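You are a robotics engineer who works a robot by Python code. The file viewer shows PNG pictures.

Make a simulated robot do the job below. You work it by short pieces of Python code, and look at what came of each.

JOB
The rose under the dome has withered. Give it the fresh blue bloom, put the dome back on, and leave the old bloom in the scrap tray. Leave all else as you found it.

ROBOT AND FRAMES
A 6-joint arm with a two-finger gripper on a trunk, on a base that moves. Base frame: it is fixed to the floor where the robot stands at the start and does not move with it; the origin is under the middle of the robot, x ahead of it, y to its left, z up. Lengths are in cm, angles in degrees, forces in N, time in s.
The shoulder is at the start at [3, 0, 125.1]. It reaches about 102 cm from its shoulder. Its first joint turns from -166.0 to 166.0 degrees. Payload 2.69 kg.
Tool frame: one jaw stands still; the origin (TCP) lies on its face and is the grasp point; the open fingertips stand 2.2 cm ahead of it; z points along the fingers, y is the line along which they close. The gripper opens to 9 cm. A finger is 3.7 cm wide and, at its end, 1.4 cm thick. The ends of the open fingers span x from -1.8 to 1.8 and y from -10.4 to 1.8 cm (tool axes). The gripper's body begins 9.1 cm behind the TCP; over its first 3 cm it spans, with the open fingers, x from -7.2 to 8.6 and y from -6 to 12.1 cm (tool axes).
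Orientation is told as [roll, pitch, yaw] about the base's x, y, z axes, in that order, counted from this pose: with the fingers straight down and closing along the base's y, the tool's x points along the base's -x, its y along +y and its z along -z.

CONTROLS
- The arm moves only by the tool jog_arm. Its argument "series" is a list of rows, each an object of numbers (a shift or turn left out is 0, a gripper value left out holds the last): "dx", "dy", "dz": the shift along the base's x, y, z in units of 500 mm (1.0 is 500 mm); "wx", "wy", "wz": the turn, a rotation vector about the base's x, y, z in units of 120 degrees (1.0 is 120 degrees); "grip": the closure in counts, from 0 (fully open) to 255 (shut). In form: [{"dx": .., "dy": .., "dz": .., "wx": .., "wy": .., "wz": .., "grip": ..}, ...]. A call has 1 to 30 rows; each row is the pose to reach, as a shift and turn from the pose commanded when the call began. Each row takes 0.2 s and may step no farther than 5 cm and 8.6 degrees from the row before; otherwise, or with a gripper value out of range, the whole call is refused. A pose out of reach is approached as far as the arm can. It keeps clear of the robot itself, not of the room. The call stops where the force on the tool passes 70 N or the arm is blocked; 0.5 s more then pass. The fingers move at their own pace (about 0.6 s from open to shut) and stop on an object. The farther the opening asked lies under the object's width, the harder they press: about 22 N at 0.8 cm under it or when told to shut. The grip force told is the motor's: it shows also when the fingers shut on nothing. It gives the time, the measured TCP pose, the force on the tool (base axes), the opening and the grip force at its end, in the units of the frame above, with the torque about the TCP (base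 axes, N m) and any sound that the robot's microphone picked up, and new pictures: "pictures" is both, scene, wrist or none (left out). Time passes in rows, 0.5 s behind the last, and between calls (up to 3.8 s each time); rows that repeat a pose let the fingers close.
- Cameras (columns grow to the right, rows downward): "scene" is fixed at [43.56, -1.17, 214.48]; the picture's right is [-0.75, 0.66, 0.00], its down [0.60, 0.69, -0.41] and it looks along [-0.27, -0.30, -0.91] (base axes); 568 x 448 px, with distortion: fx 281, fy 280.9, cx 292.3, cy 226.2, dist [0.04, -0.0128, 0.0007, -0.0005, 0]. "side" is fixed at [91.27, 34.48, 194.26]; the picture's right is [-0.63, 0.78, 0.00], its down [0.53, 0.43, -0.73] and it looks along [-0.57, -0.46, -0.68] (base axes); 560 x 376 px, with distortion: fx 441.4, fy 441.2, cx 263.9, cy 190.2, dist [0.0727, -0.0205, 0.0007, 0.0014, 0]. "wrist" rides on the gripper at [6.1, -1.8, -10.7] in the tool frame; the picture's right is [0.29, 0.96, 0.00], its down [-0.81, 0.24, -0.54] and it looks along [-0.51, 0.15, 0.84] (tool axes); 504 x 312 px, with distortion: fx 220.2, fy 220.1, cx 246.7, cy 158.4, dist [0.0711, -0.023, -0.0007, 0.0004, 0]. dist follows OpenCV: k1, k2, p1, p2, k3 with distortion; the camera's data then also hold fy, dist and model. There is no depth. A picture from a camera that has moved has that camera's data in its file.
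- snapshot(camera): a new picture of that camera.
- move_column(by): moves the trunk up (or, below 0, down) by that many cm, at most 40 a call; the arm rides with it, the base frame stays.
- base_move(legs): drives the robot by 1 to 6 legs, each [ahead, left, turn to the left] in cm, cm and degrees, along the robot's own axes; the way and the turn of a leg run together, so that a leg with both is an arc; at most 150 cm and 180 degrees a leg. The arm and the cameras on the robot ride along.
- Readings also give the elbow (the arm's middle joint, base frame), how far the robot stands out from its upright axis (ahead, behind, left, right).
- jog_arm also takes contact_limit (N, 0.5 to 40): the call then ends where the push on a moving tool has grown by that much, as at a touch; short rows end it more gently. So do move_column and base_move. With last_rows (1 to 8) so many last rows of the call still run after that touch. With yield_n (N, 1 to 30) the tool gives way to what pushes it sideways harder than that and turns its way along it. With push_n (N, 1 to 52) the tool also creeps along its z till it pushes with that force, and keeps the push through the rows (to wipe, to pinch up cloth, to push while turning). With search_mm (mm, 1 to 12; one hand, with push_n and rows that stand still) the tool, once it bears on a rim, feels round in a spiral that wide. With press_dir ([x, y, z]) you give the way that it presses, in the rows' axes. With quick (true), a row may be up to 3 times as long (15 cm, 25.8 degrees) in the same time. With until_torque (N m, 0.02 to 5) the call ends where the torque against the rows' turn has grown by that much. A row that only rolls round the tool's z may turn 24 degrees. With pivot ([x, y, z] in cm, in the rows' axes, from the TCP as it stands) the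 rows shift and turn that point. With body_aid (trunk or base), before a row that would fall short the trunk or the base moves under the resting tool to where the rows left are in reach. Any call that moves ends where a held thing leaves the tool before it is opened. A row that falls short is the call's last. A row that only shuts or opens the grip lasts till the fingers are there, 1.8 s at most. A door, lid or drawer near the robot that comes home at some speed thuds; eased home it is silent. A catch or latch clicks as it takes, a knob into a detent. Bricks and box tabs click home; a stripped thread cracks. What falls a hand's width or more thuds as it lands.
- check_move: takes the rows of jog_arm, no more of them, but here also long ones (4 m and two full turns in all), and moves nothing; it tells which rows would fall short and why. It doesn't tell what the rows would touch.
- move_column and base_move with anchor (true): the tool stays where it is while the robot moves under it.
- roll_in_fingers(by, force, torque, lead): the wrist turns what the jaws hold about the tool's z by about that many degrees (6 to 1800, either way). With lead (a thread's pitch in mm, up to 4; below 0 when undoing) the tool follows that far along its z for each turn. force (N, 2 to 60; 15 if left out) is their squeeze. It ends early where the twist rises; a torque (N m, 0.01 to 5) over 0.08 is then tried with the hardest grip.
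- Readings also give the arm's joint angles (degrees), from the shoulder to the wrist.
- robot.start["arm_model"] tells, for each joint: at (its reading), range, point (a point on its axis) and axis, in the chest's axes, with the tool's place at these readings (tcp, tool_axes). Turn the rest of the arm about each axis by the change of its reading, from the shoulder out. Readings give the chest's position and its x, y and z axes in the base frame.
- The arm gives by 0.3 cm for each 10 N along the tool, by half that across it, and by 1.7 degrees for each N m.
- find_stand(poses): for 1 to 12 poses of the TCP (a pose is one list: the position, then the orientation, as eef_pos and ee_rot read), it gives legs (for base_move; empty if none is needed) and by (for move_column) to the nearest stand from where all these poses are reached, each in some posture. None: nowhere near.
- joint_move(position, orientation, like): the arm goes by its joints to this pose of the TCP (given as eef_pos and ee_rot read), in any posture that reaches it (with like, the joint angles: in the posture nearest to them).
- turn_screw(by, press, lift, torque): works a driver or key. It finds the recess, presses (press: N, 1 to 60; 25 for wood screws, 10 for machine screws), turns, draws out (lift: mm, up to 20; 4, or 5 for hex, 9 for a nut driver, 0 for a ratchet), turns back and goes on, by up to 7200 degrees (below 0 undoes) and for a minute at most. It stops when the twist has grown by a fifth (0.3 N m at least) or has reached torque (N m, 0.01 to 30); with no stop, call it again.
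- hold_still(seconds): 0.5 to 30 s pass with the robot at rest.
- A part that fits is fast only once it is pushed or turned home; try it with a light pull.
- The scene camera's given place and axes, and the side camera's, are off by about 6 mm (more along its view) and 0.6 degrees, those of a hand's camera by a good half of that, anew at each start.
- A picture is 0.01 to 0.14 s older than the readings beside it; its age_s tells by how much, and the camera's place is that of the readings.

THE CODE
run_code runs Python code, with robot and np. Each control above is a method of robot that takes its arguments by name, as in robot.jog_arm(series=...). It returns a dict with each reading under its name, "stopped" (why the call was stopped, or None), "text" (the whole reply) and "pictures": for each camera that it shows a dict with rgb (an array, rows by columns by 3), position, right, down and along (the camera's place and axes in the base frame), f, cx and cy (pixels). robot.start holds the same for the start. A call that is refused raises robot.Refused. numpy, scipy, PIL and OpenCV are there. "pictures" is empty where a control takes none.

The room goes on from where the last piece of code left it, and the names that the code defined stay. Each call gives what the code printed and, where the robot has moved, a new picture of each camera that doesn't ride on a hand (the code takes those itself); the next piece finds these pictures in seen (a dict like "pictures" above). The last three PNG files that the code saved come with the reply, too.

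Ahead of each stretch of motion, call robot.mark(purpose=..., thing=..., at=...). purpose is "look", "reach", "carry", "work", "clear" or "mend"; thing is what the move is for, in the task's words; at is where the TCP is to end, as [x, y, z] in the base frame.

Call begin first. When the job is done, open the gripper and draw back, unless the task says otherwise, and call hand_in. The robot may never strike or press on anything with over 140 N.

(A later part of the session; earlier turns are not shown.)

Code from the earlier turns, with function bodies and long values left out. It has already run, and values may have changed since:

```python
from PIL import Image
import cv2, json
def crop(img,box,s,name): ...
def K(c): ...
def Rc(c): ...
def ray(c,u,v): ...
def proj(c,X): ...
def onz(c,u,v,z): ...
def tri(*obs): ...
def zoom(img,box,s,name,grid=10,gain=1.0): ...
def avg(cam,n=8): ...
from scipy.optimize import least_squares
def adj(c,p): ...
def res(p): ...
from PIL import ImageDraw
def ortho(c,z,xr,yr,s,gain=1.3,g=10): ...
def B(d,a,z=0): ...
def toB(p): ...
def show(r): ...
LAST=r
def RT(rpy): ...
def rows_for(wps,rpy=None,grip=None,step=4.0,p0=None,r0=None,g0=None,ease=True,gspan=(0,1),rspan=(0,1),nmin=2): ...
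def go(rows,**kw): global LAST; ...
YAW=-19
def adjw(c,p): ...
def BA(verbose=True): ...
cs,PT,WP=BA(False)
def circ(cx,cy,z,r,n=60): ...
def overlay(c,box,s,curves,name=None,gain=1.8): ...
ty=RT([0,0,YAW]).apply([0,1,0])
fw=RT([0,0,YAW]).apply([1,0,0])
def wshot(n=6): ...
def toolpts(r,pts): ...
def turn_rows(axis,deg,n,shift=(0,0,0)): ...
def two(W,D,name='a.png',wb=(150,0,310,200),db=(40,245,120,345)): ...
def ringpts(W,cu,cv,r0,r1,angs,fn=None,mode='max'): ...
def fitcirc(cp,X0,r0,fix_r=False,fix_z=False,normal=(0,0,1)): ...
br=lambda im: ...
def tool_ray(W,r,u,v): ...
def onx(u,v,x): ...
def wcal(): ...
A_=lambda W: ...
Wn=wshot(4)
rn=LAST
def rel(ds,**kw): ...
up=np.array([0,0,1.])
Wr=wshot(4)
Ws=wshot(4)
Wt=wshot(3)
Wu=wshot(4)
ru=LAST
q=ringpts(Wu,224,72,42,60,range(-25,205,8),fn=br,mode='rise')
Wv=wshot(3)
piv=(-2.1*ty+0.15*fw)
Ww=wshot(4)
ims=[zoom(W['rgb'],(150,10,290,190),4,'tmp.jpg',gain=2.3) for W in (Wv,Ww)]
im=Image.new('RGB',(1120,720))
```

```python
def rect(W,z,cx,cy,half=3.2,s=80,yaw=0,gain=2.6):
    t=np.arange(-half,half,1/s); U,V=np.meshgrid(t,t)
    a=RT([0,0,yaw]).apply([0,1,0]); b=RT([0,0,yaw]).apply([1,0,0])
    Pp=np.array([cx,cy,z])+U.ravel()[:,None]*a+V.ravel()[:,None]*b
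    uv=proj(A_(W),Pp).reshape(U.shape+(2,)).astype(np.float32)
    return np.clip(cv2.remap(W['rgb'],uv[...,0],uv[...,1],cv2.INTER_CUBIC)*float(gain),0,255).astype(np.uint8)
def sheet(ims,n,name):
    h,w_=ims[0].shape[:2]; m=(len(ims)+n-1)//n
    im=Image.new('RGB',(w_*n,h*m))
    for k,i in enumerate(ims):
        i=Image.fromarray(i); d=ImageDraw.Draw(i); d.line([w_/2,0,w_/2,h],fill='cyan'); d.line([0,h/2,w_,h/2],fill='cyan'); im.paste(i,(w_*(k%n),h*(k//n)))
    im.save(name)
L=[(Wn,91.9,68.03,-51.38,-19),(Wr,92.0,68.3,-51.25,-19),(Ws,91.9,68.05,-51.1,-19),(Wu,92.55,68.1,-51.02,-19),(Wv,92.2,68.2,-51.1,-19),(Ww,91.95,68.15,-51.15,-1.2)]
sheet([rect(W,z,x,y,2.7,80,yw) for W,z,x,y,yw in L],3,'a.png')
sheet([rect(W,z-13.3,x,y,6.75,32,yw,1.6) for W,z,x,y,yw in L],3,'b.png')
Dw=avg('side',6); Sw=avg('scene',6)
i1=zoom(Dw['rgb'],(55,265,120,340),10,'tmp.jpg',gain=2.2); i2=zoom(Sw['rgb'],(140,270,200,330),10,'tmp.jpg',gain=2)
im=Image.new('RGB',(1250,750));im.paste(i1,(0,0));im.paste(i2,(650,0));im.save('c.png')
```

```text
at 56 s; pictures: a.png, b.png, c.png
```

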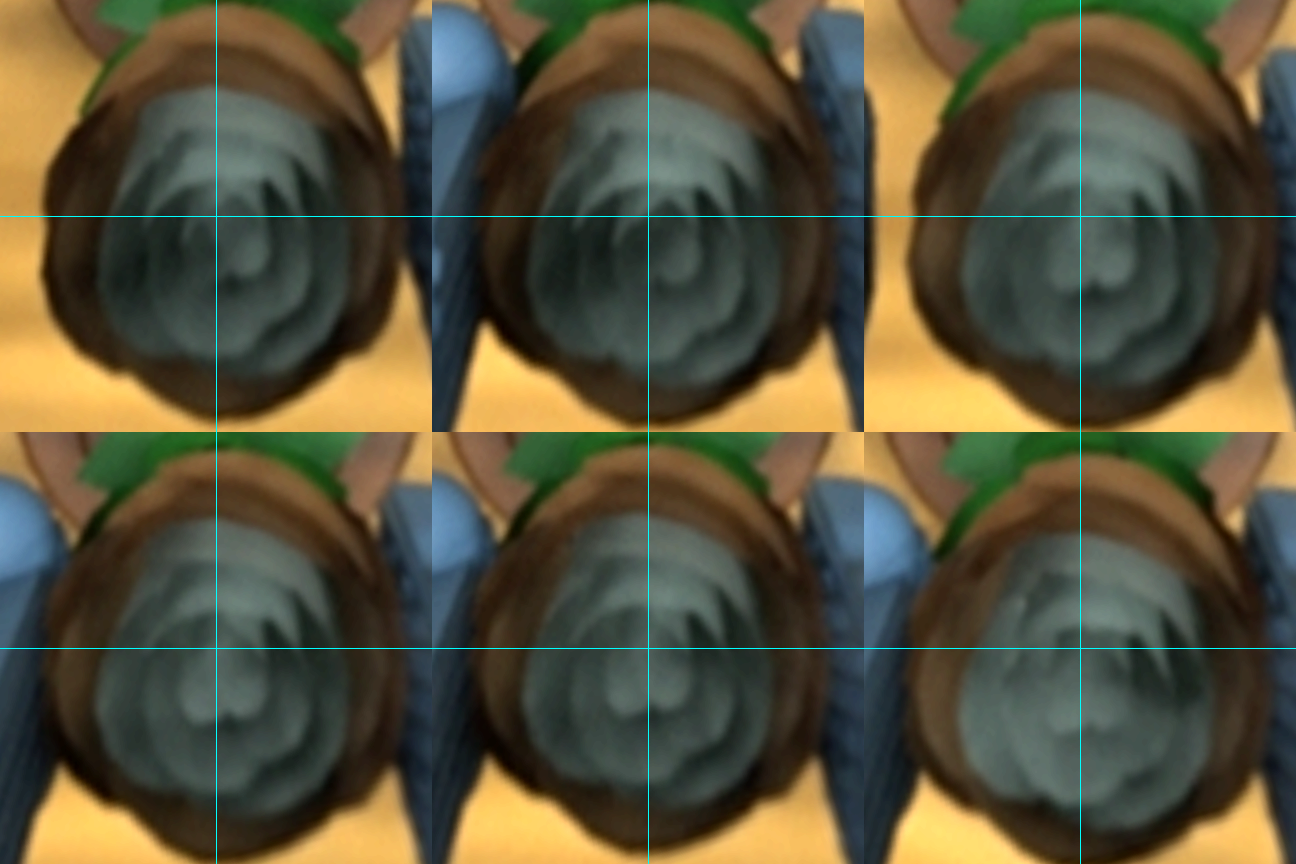

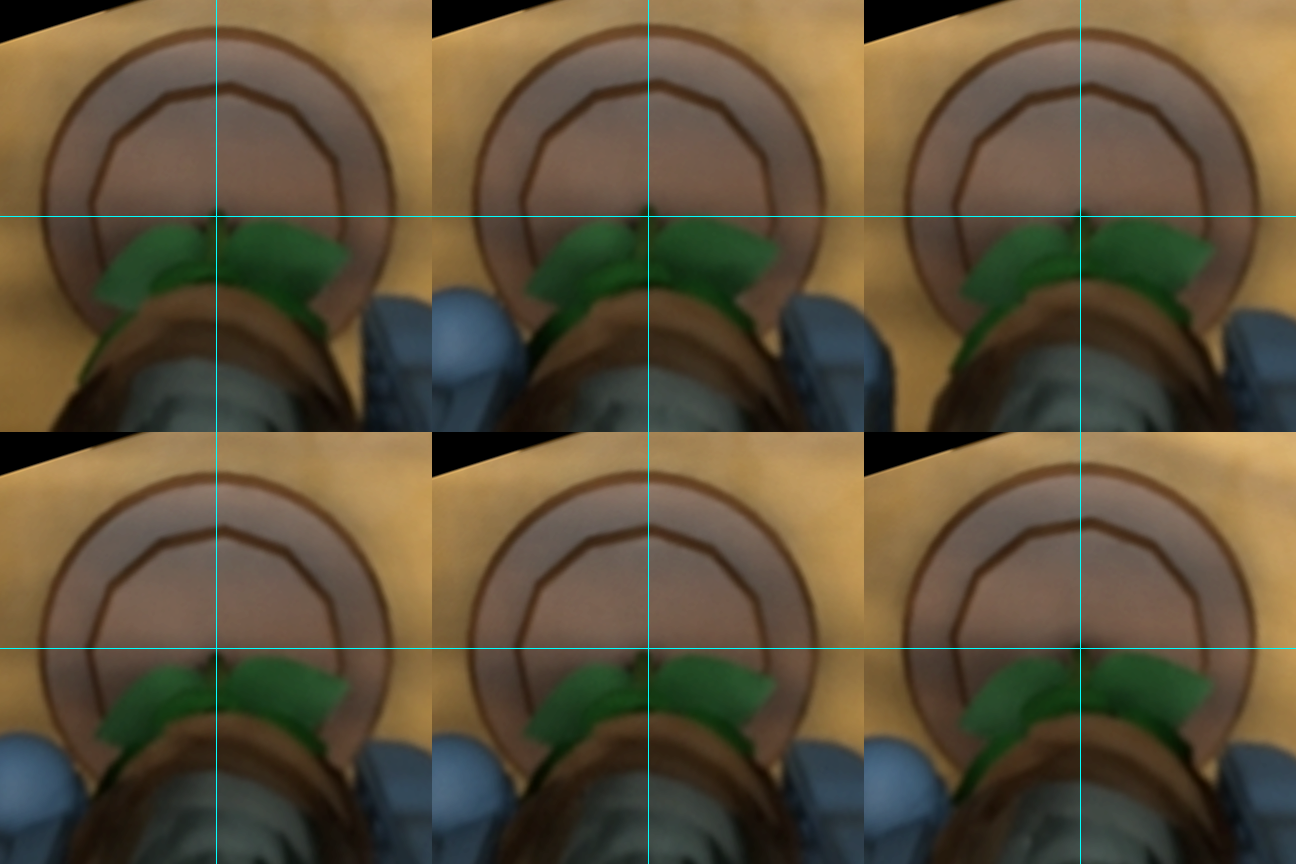

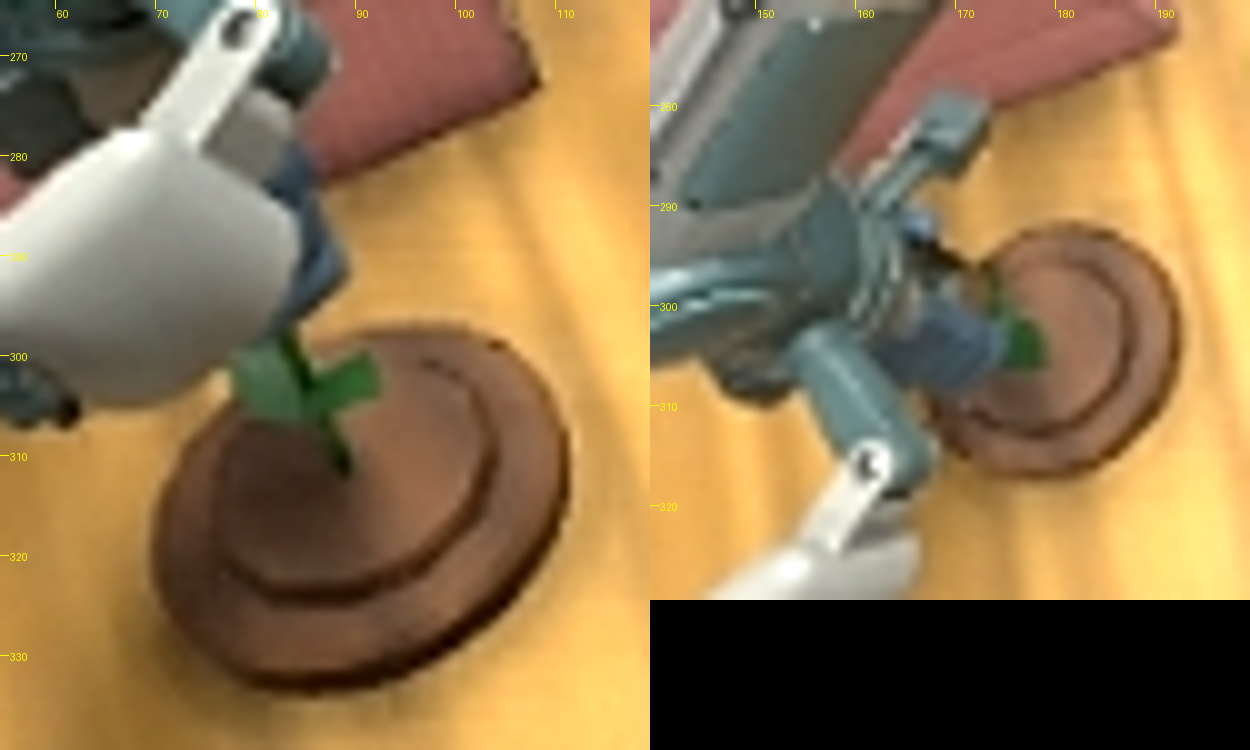

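```python
robot.mark(purpose='mend',thing='old bloom',at=[69.1,-49.0,93.1])
Rn_=RT([0,0,-1.1]); piv=Rn_.apply([0.15,-2.1,0])
r=go(turn_rows(up,-18,5),pivot=[float(x) for x in piv])
Wx=wshot(3)
r=go(rel([ty*0.0],grip=125)+rel([ty*0.15,ty*0.15+up*0.35,ty*0.1+up*0.65],grip=118))
Wy=wshot(4); ry=LAST
ims=[zoom(W['rgb'],(150,10,290,190),4,'tmp.jpg',gain=2.3) for W in (Wx,Wy)]
im=Image.new('RGB',(1120,720));[im.paste(i,(560*k,0)) for k,i in enumerate(ims)];im.save('a.png')
q=ringpts(Wy,224,70,42,60,range(-25,205,8),fn=br,mode='rise'); print(fitcirc([(A_(Wy),q)],[68.2,-51,77],5.88,fix_r=True))
```

```text
{'stopped': None, 'time_s': 57.7, 'eef_pos': [68.97, -48.89, 92.43], 'ee_rot': [0.1, 0.3, -19.0], 'ft_force': [-1.1, -0.6, -1.5], 'torque': [0.03, 0.01, -0.02], 'opening': 4.07, 'grasp_force': 12.7, 'joint angles': [14.7, 60.4, 0.0, 77.5, 0.1, 42.2, 4.2], 'robot x, y, heading': [2.6, -32.35, -0.1]}
  > joints allow a turn about the tool's z of: [160.0, -170.0]
{'stopped': None, 'time_s': 59.8, 'eef_pos': [69.1, -48.81, 93.19], 'ee_rot': [0.0, 0.0, -19.1], 'ft_force': [-0.1, -0.3, -0.1], 'torque': [0.0, -0.01, 0.0], 'opening': 4.82, 'grasp_force': 0.1, 'joint angles': [14.6, 59.5, 0.0, 78.0, 0.0, 42.3, 4.5], 'robot x, y, heading': [2.6, -32.35, -0.1]}
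  > joints allow a turn about the tool's z of: [160.0, -170.0]
(array([ 68.152, -51.179,  77.077,   5.88 ]), np.float64(0.11))
at 61 s; pictures: scene, side, a.png
```

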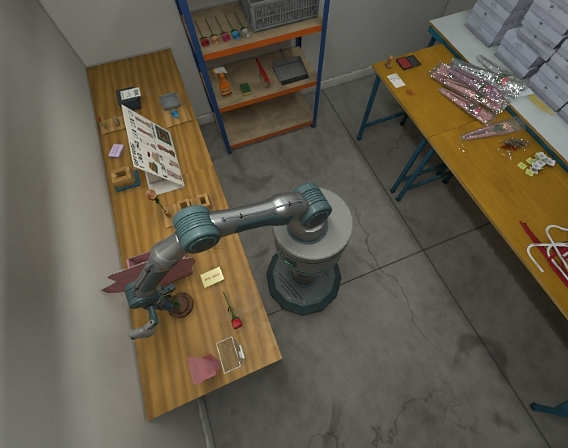

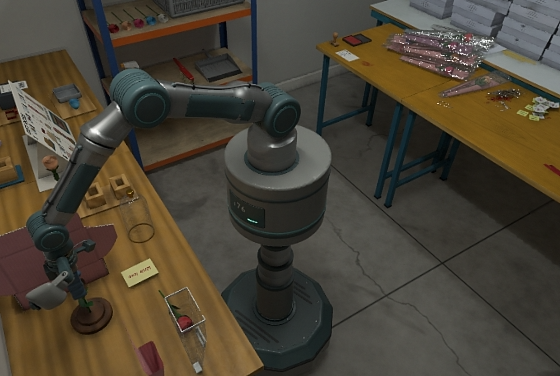

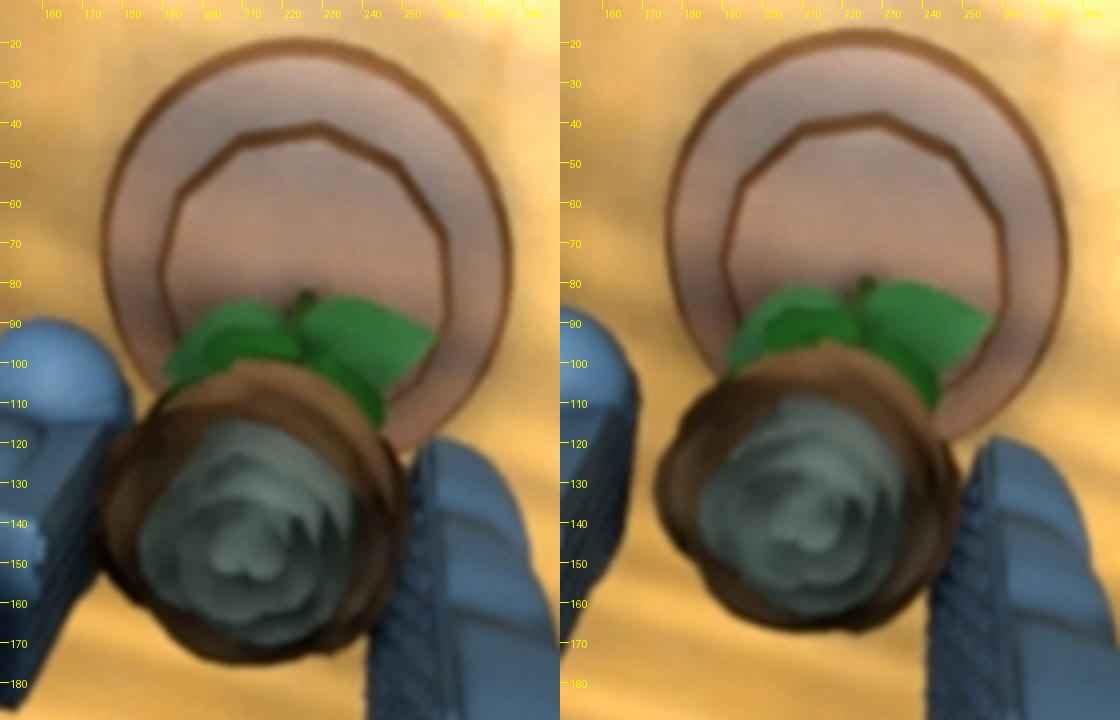

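```python
robot.mark(purpose='work',thing='old bloom',at=[69.1,-48.9,96.5])
r=go([{'grip':142},{'grip':142}])
Wz=wshot(3)
r=go(rel([up*z for z in (0.15,0.35,0.6,0.85)]))
W2=wshot(4); r2=LAST
ims=[zoom(W['rgb'],(150,10,290,190),4,'tmp.jpg',gain=2.3) for W in (Wz,W2)]
im=Image.new('RGB',(1120,720));[im.paste(i,(560*k,0)) for k,i in enumerate(ims)];im.save('a.png')
q=ringpts(W2,224,70,42,60,range(-25,205,8),fn=br,mode='rise'); print(fitcirc([(A_(W2),q)],[68.2,-51,77],5.88,fix_r=True))
```

```text
{'stopped': None, 'time_s': 62.6, 'eef_pos': [69.07, -48.9, 93.11], 'ee_rot': [0.0, 0.1, -19.1], 'ft_force': [0.6, -0.6, 0.1], 'torque': [-0.06, 0.02, 0.04], 'opening': 4.21, 'grasp_force': 5.5, 'joint angles': [14.6, 59.5, 0.0, 77.8, 0.0, 42.5, 4.4], 'robot x, y, heading': [2.6, -32.35, -0.1]}
  > mean force: [0.14, -0.46, 0.44]
  > joints allow a turn about the tool's z of: [160.0, -170.0]
{'stopped': None, 'time_s': 63.7, 'eef_pos': [69.2, -48.91, 94.06], 'ee_rot': [0.0, 0.1, -19.1], 'ft_force': [-1.1, 0.5, -0.4], 'torque': [0.01, 0.0, -0.01], 'opening': 4.21, 'grasp_force': 5.1, 'joint angles': [14.6, 58.8, 0.0, 78.0, 0.0, 43.1, 4.4], 'robot x, y, heading': [2.6, -32.35, -0.1]}
  > joints allow a turn about the tool's z of: [160.0, -170.0]
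(array([ 68.125, -51.279,  77.167,   5.88 ]), np.float64(0.13))
at 64 s; pictures: scene, side, a.png
```

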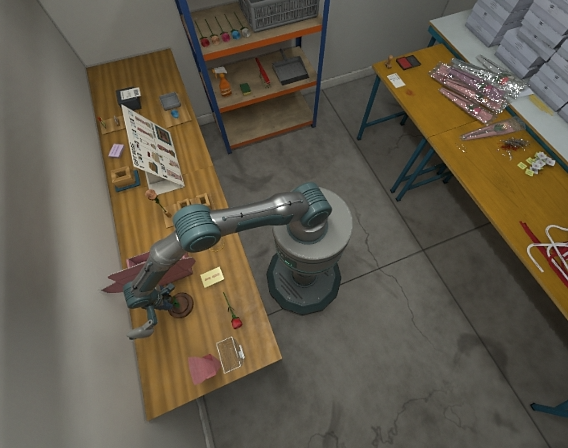

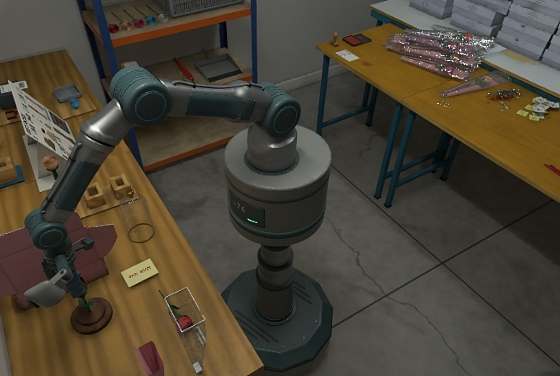

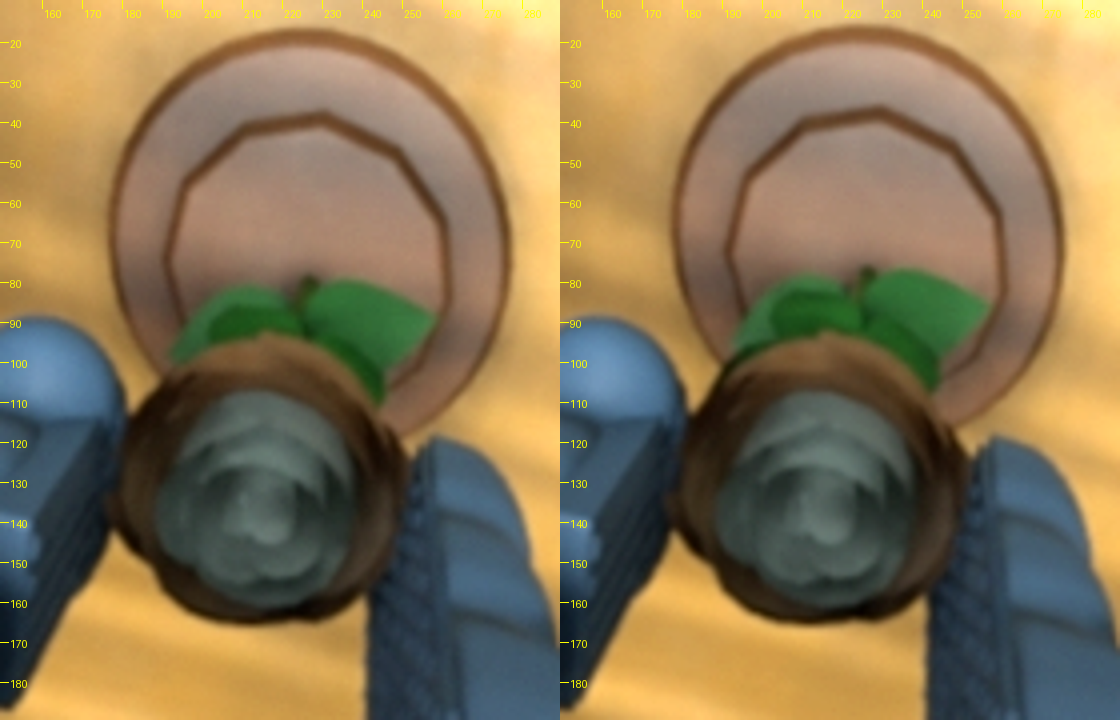

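```python
robot.mark(purpose='carry',thing='old bloom',at=[3.0,-164.0,83.0])
r=go(rel([up*z for z in (0.4,0.9,1.4,1.9)]),contact_limit=3)
if not r['stopped']:
    p=np.array(LAST['eef_pos'])
    r=go(rows_for([p+up*5.0],None,step=2.0))
W3=wshot(8); r3=LAST; D3=avg('side',6)
i1=zoom(W3['rgb'],(180,20,270,130),8,'tmp.jpg',gain=2.3); i2=zoom(D3['rgb'],(55,255,110,340),10,'tmp.jpg',gain=2.2)
im=Image.new('RGB',(1270,880));im.paste(i1,(0,0));im.paste(i2,(720,0));im.save('a.png')
```

```text
{'stopped': None, 'time_s': 65.0, 'eef_pos': [69.22, -48.9, 95.95], 'ee_rot': [0.0, 0.1, -19.1], 'ft_force': [0.2, 0.1, -0.4], 'torque': [0.0, -0.01, 0.04], 'opening': 4.21, 'grasp_force': 5.0, 'joint angles': [14.6, 57.0, 0.0, 78.4, 0.1, 44.5, 4.4], 'robot x, y, heading': [2.6, -32.35, -0.1]}
  > joints allow a turn about the tool's z of: [160.0, -170.0]
{'stopped': None, 'time_s': 66.3, 'eef_pos': [69.05, -48.87, 100.99], 'ee_rot': [0.0, 0.1, -19.1], 'ft_force': [-0.3, -0.5, 0.5], 'torque': [0.02, 0.01, 0.0], 'opening': 4.21, 'grasp_force': 4.9, 'joint angles': [14.6, 52.2, 0.0, 79.1, 0.0, 48.5, 4.4], 'robot x, y, heading': [2.6, -32.35, -0.1]}
  > joints allow a turn about the tool's z of: [160.0, -170.0]
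at 66 s; pictures: scene, side, a.png
```

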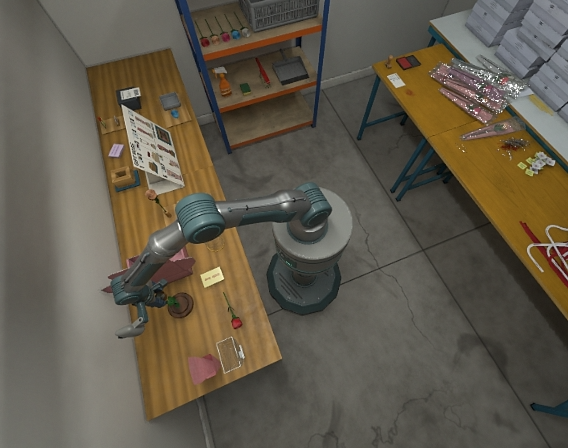

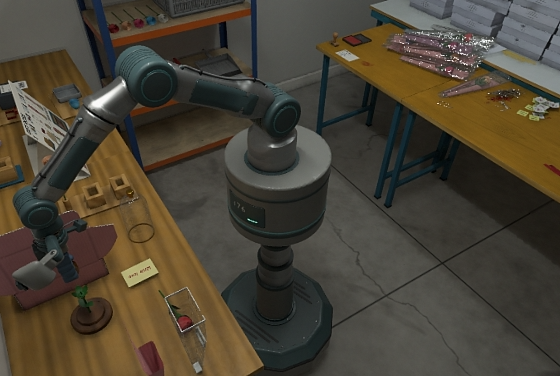

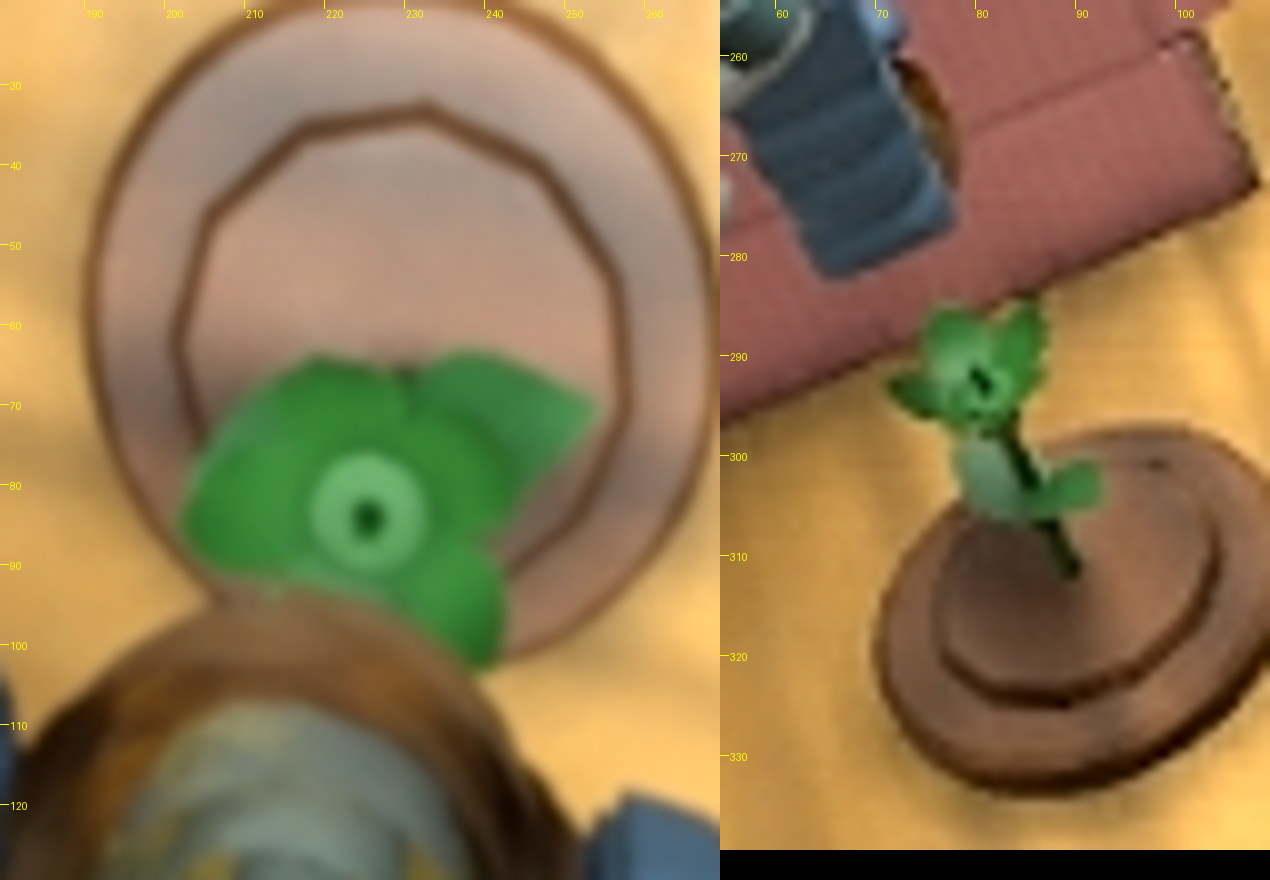

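```python
print('peg',tri((A_(W3),225.4,84.4),(cs['D'],79.8,291.3)))
p=np.array(LAST['eef_pos'])
rows=rows_for([B(72,24.3,105),B(59,29,108),B(52,46,108)],[0,0,YAW],step=4.0)
r=go(rows)
W4=wshot(4); r4=LAST
ok=r['opening']>4.1 and not r['stopped']
if ok:
    cur=np.array(r['robot x, y, heading'][:2]); d=B(12,113)[:2]-cur
    r=robot.base_move(legs=[[float(d[0]),float(d[1]),0]]); LAST=r; show(r)
W5=wshot(6); r5=LAST
zoom(W5['rgb'],(0,0,504,312),3,'a.png',grid=20,gain=1.4)
zoom(W4['rgb'],(0,0,504,312),2,'b.png',grid=20,gain=1.4)
```

```text
peg (array([ 67.9 , -51.11,  88.54]), [array([-0.3,  0.5]), array([ 0.2, -0. ])])
{'stopped': None, 'time_s': 69.2, 'eef_pos': [34.17, -60.36, 108.11], 'ee_rot': [0.2, 0.1, -18.9], 'ft_force': [0.8, -0.2, 0.0], 'torque': [0.03, 0.01, -0.05], 'opening': 4.21, 'grasp_force': 5.3, 'joint angles': [44.5, 19.3, 0.0, 129.7, 0.3, 31.1, -25.8], 'robot x, y, heading': [2.6, -32.34, -0.1]}
  > joints allow a turn about the tool's z of: [200.0, -140.0]
{'stopped': None, 'time_s': 73.5, 'eef_pos': [5.92, -139.23, 108.1], 'ee_rot': [0.1, 0.1, -19.3], 'ft_force': [-0.9, 0.0, -0.3], 'torque': [0.03, -0.01, 0.02], 'opening': 4.21, 'grasp_force': 5.4, 'joint angles': [44.3, 19.3, 0.0, 129.8, 0.0, 30.9, -25.3], 'robot x, y, heading': [-25.49, -110.76, -0.2]}
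at 74 s; pictures: scene, side, a.png, b.png
```

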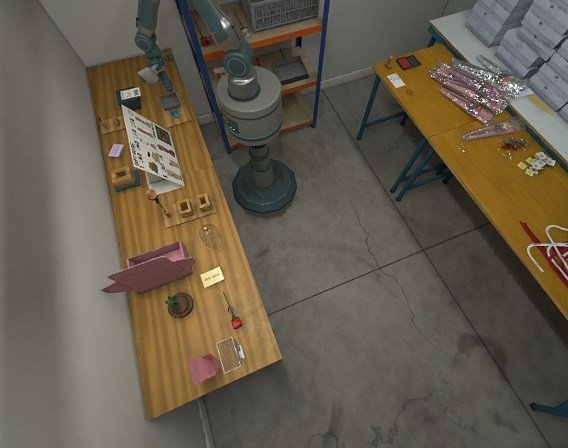

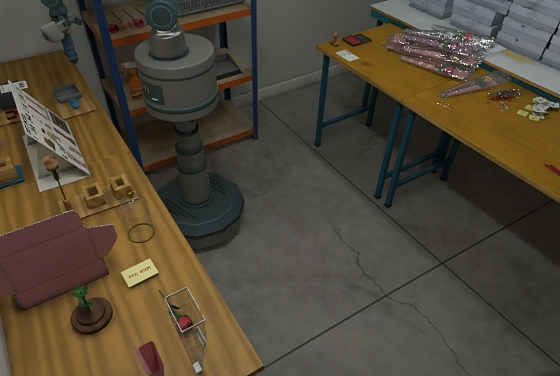

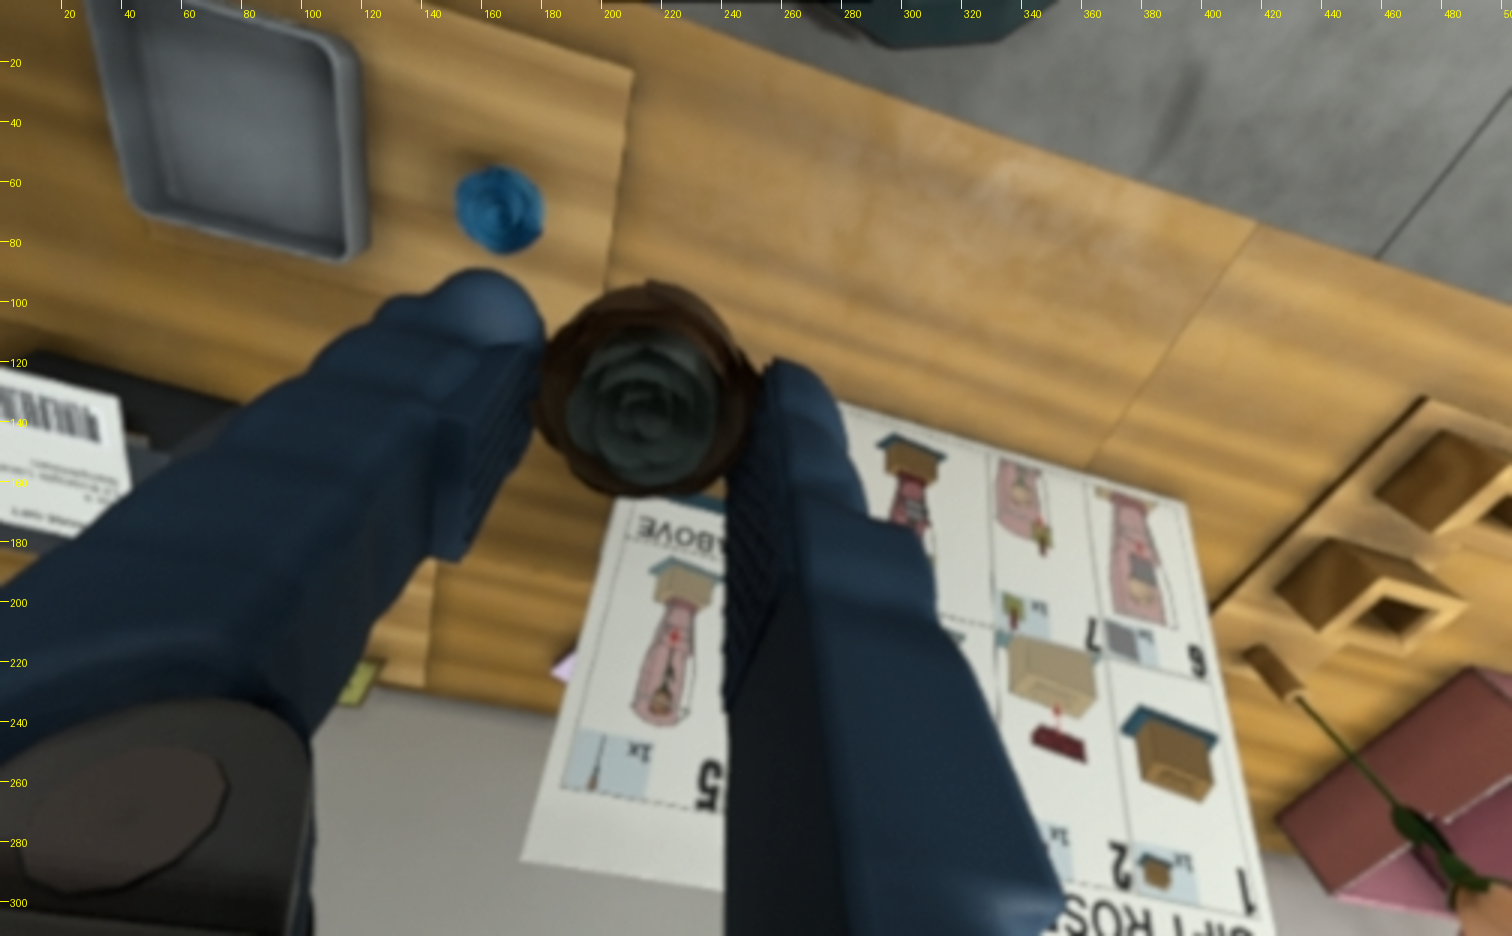

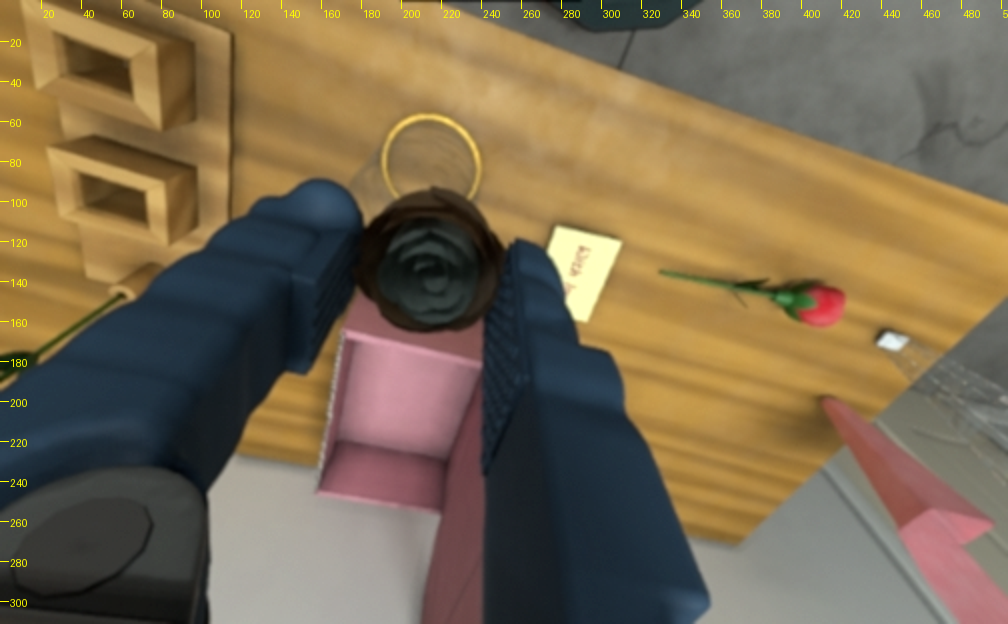

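```python
c5=A_(W5)
print('blue',tri((c5,166,69.3),(cs['S'],174.4,113.2),(cs['D'],73.8,102.8)))
print('b1',tri((c5,210.3,23),(cs['S'],191,119.2),(cs['D'],96,108.3)))
print('t4',tri((c5,114,87),(cs['S'],163.8,107),(cs['D'],58.2,98)))
print('t1',tri((c5,43,71),(cs['S'],158.8,95.8),(cs['D'],52,88.8)))
print('t3',tri((c5,112,12),(cs['S'],179,102.3),(cs['D'],79.5,92)))
for z in (79.0,79.5): print([toB(onz(c5,*uv,z)) for uv in ((114,87),(43,71),(112,12))])
print(toB(onz(c5,166,69.3,80)),toB(onz(c5,210.3,23,76.2)))
print('sign',toB(onz(c5,205,165,76)),toB(onz(c5,173,286,101.5)))
zoom(W5['rgb'],(20,0,220,110),6,'a.png',gain=1.7)
```

```text
blue (array([   6.  , -152.69,   79.33]), [array([-0.2,  0.3]), array([0.1, 0.1]), array([ 0. , -0.1])])
b1 (array([ 1.0000e-02, -1.4479e+02,  7.6600e+01]), [array([-0.4,  1.4]), array([ 0.1, -0. ]), array([ 0.3, -0. ])])
t4 (array([   8.32, -161.98,   79.27]), [array([ 1. , -1.3]), array([-0.5, -0.3]), array([-0. ,  0.1])])
t1 (array([   5.46, -172.22,   79.26]), [array([ 1.6, -1.5]), array([-0.2, -0.2]), array([-0.5, -0.2])])
t3 (array([  -1.5 , -158.68,   79.38]), [array([-0.6,  4. ]), array([ 0.4, -0.1]), array([0.6, 0.1])])
[array([ 61.1, 150.7,  79. ]), array([ 61.7, 161.4,  79. ]), array([ 49.8, 150.5,  79. ])]
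[array([ 60.9, 150.4,  79.5]), array([ 61.5, 161.1,  79.5]), array([ 49.8, 150.3,  79.5])]
[ 55.2 142.1  80. ] [ 47.  136.8  76.2]
sign [ 75.1 132.6  76. ] [ 78.9 132.5 101.5]
at 74 s; pictures: a.png
```

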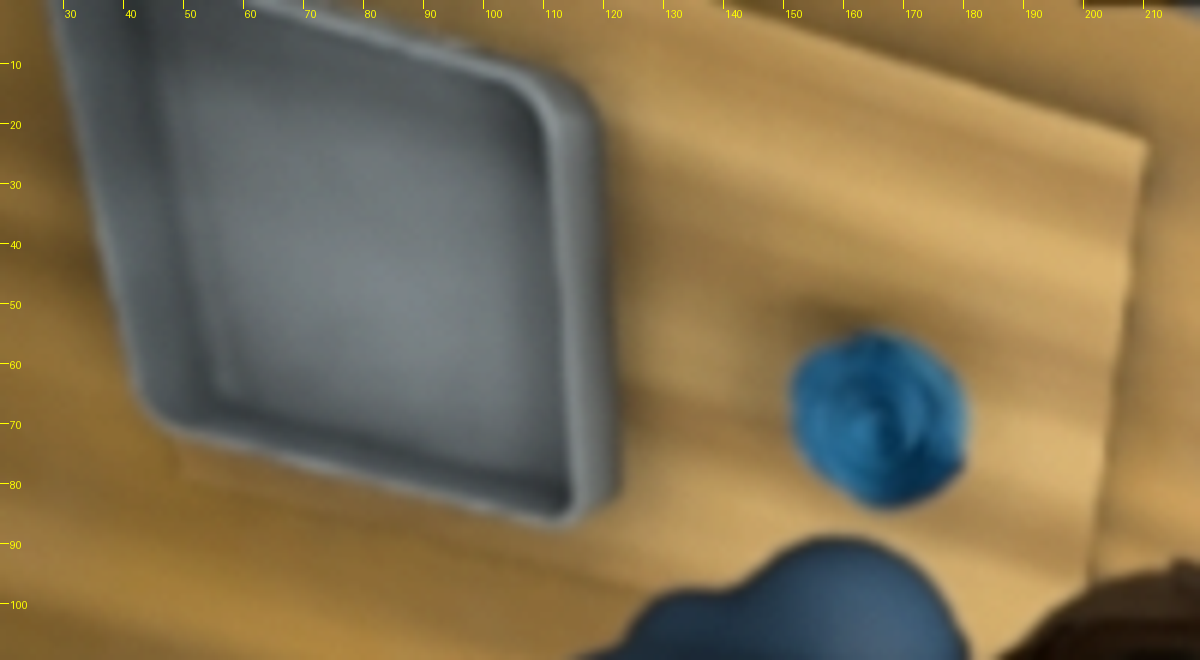

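```python
tr=B(55.5,153.7)
robot.mark(purpose='carry',thing='old bloom',at=[float(tr[0]),float(tr[1]),81.7])
rows=rows_for([B(54,145,98),B(55.4,153,88.5),tr+up*83.6],[0,0,YAW],step=3.8)
print(robot.check_move(series=rows)['text'])
r=go(rows)
W6=wshot(4); r6=LAST
if not r['stopped']:
    r=go(rel([-up*z for z in np.arange(0.3,2.5,0.3)]),contact_limit=1.8)
W7=wshot(4); r7=LAST
ims=[zoom(W['rgb'],(120,0,440,220),2,'tmp.jpg',gain=1.8,grid=20) for W in (W6,W7)]
im=Image.new('RGB',(1280,440));[im.paste(i,(640*k,0)) for k,i in enumerate(ims)];im.save('a.png')
```

```text
every row is in reach
{'stopped': None, 'time_s': 76.3, 'eef_pos': [2.53, -163.29, 83.5], 'ee_rot': [0.1, 0.1, -19.3], 'ft_force': [0.3, 0.3, 0.5], 'torque': [0.02, 0.01, -0.02], 'opening': 4.21, 'grasp_force': 4.8, 'joint angles': [64.3, 63.4, 0.0, 91.4, 0.0, 25.2, -45.2], 'robot x, y, heading': [-25.47, -110.71, -0.2]}
  > joints allow a turn about the tool's z of: [220.0, -120.0]
{'stopped': "stopped in row 7: the force on the tool changed by as much as was asked; the commanded pose now lies on the row's line, as far along as the tool got", 'time_s': 78.1, 'eef_pos': [2.45, -163.15, 82.07], 'ee_rot': [0.0, 0.1, -19.3], 'ft_force': [-0.4, 0.3, -0.4], 'torque': [-0.01, -0.03, -0.03], 'opening': 4.21, 'grasp_force': 5.0, 'joint angles': [64.3, 65.0, 0.0, 90.6, -0.1, 24.3, -45.2], 'robot x, y, heading': [-25.47, -110.71, -0.2]}
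  > joints allow a turn about the tool's z of: [220.0, -120.0]
  > stopped in row 7: the force on the tool changed by as much as was asked; the commanded pose now lies on the row's line, as far along as the tool got
at 78 s; pictures: scene, side, a.png
```

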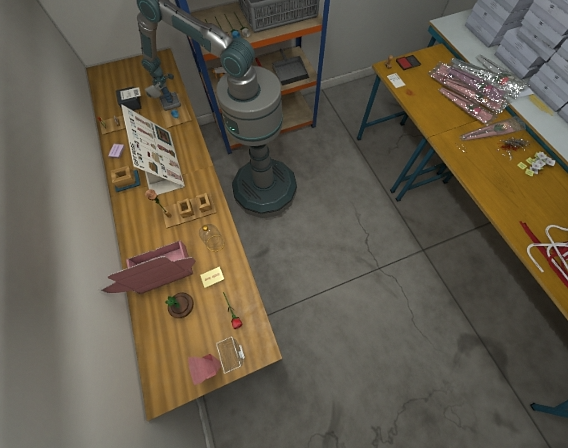

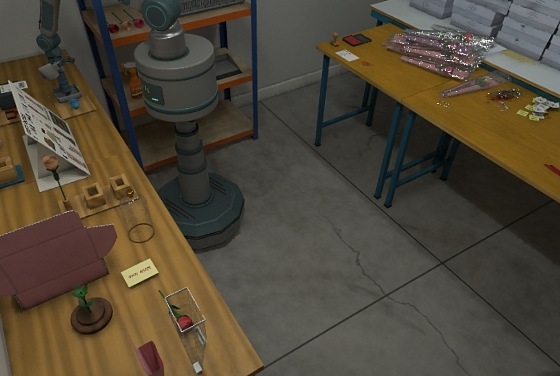

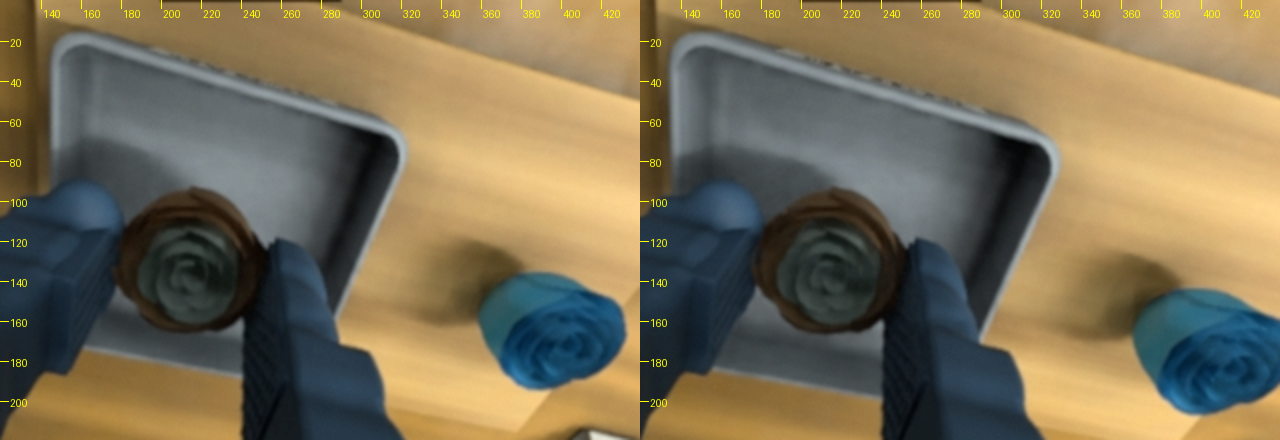

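```python
i1=zoom(W6['rgb'],(345,120,450,215),6,'tmp.jpg',gain=1.8); i2=zoom(W7['rgb'],(350,125,455,220),6,'tmp.jpg',gain=1.8)
im=Image.new('RGB',(1260,570));im.paste(i1,(0,0));im.paste(i2,(630,0));im.save('a.png')
def bluemask(W,box):
    a=W['rgb'].astype(float); m=(a[...,2]-a[...,0]); out=np.zeros(m.shape); x0,y0,x1,y1=box
    out[y0:y1,x0:x1]=m[y0:y1,x0:x1]; return out
def bluecont(W,cu,cv,r0,r1,angs=range(0,360,6)):
    im=W['rgb'].astype(float); f=(im[...,2]-im[...,0])/(im.sum(2)+30)
    return ringpts(W,cu,cv,r0,r1,angs,fn=lambda i:f,mode='fall')
k5=bluecont(W5,166,69.3,10,20); k6=bluecont(W6,396,164,22,45); k7=bluecont(W7,406,175,24,50)
print(tri((A_(W5),166.3,70),(A_(W6),401,172),(A_(W7),413.5,184.5)))
# body of revolution fit to the outlines
def fit_rev(views,x0,zs,rs,free_shape=True,axis=None):
    def res(p):
        cx,cy,z0=p[:3]; r_=p[3:] if free_shape else np.array(rs); out=[]
        zz=np.linspace(zs[0],zs[-1],25); rr=np.interp(zz,zs,r_)
        for c,pts in views:
            D=np.array([ray(c,u,v) for u,v in pts]); o=c['position']
            t=(zz[None,:]+z0-o[2])/D[:,2:3]
            dist=np.hypot(o[0]+t*D[:,0:1]-cx,o[1]+t*D[:,1:2]-cy)-rr[None,:]
            out+=list(dist.min(1)/0.05)
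        if free_shape: out+=list((p[3:]-np.array(rs))/0.3)
        return np.array(out)
    s=least_squares(res,np.r_[x0,rs] if free_shape else np.array(x0,float),loss='soft_l1'); return s.x.round(2),np.sqrt(np.mean(s.fun**2)).round(2)*0.05
zs=[-4.2,-3.2,-2.2,-1.2,-0.4,0]; rs=[0.8,1.55,1.95,2.1,2.15,2.0]
print(fit_rev([(A_(W5),k5),(A_(W6),k6),(A_(W7),k7)],[6,-152.6,80.7],zs,rs))
```

```text
(array([   5.83, -152.06,   81.15]), [array([-0.2,  0.7]), array([ 0.9, -0.4]), array([-0.1, -0.9])])
(array([   5.82, -152.2 ,   81.25,    0.52,    1.4 ,    1.91,    1.93,
          2.03,    2.03]), np.float64(0.0595))
at 78 s; pictures: a.png
```

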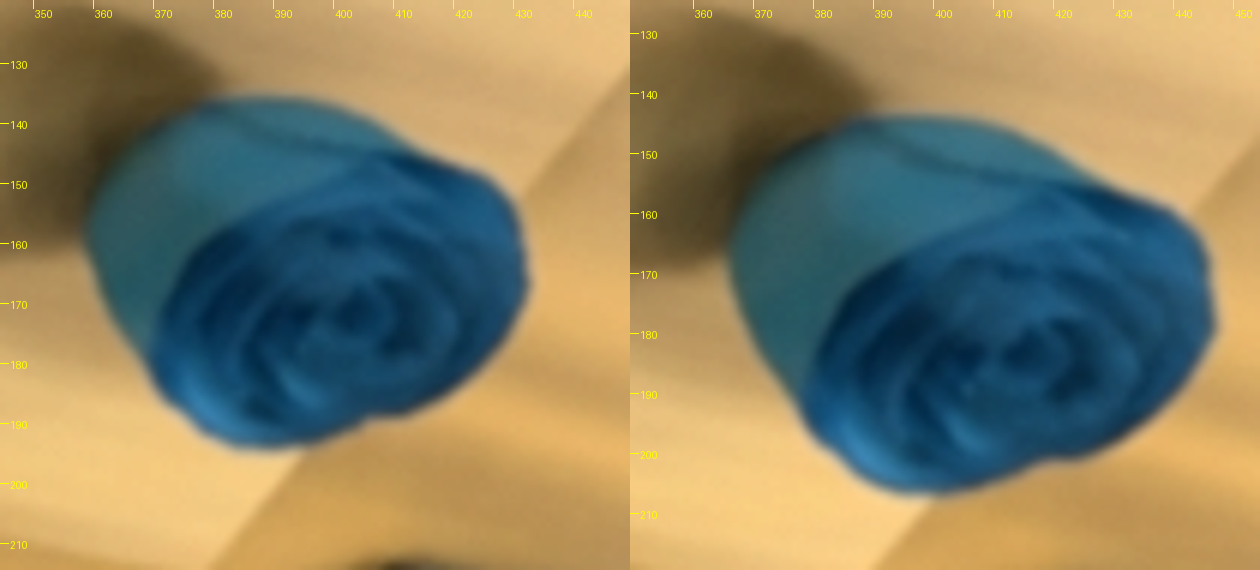

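```python
print([tri((A_(W3),*a),(cs['D'],*b)) for a,b in (((202,85),(77,284.5)),((219,63.5),(86,284)))])
robot.mark(purpose='clear',thing='old bloom',at=[2.5,-163.0,86.0])
r=go(rel([-up*0.05,-up*0.05+ty*0.15],grip=112))
W8=wshot(3)
bl=np.array([5.82,-152.2,0]); p=np.array(LAST['eef_pos'])
pre=bl+ty*2.65+up*84.8
robot.mark(purpose='reach',thing='fresh blue bloom',at=[float(pre[0]),float(pre[1]),82.0])
r=go(rows_for([p+ty*0.2+up*2.2,p+ty*3.5+up*4.6,pre-ty*3+up*1.8,pre],[0,0,YAW],grip=85,g0=112,gspan=(0.2,0.7),step=2.8))
W9=wshot(6); r9=LAST
k9=bluecont(W9,214,115,22,40); 
print(fit_rev([(A_(W5),k5),(A_(W6),k6),(A_(W7),k7),(A_(W9),k9)],[6,-152.6,80.7],zs,rs))
overlay(A_(W9),(0,0,320,220),4,[(circ(*bl[:2],81.0,2.05),'red')],'a.png',gain=1.7)
zoom(W8['rgb'],(120,0,440,220),3,'b.png',gain=1.8,grid=20)
```

```text
[(array([ 67.46, -53.2 ,  89.37]), [array([ 1. , -1.8]), array([-0.8,  0. ])]), (array([ 65.7 , -51.4 ,  89.23]), [array([ 0.3, -0.7]), array([-0.2,  0.1])])]
{'stopped': None, 'time_s': 79.2, 'eef_pos': [2.39, -163.09, 82.09], 'ee_rot': [0.1, 0.2, -18.8], 'ft_force': [0.5, 0.0, -0.6], 'torque': [0.01, 0.02, 0.02], 'opening': 5.07, 'grasp_force': 0.1, 'joint angles': [64.2, 65.1, 0.0, 90.6, -0.1, 24.3, -45.6], 'robot x, y, heading': [-25.47, -110.71, -0.2]}
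  > joints allow a turn about the tool's z of: [220.0, -120.0]
{'stopped': None, 'time_s': 81.7, 'eef_pos': [6.69, -149.86, 84.77], 'ee_rot': [-0.2, -0.1, -19.3], 'ft_force': [0.5, 0.0, 0.5], 'torque': [0.0, 0.01, 0.01], 'opening': 6.01, 'grasp_force': 0.0, 'joint angles': [52.7, 56.2, 0.0, 110.9, -0.6, 12.5, -33.1], 'robot x, y, heading': [-25.47, -110.71, -0.2]}
  > joints allow a turn about the tool's z of: [200.0, -140.0]
(array([   5.87, -152.14,   81.14,    0.48,    1.39,    1.88,    1.97,
          2.  ,    2.09]), np.float64(0.0745))
at 82 s; pictures: scene, side, a.png, b.png
```

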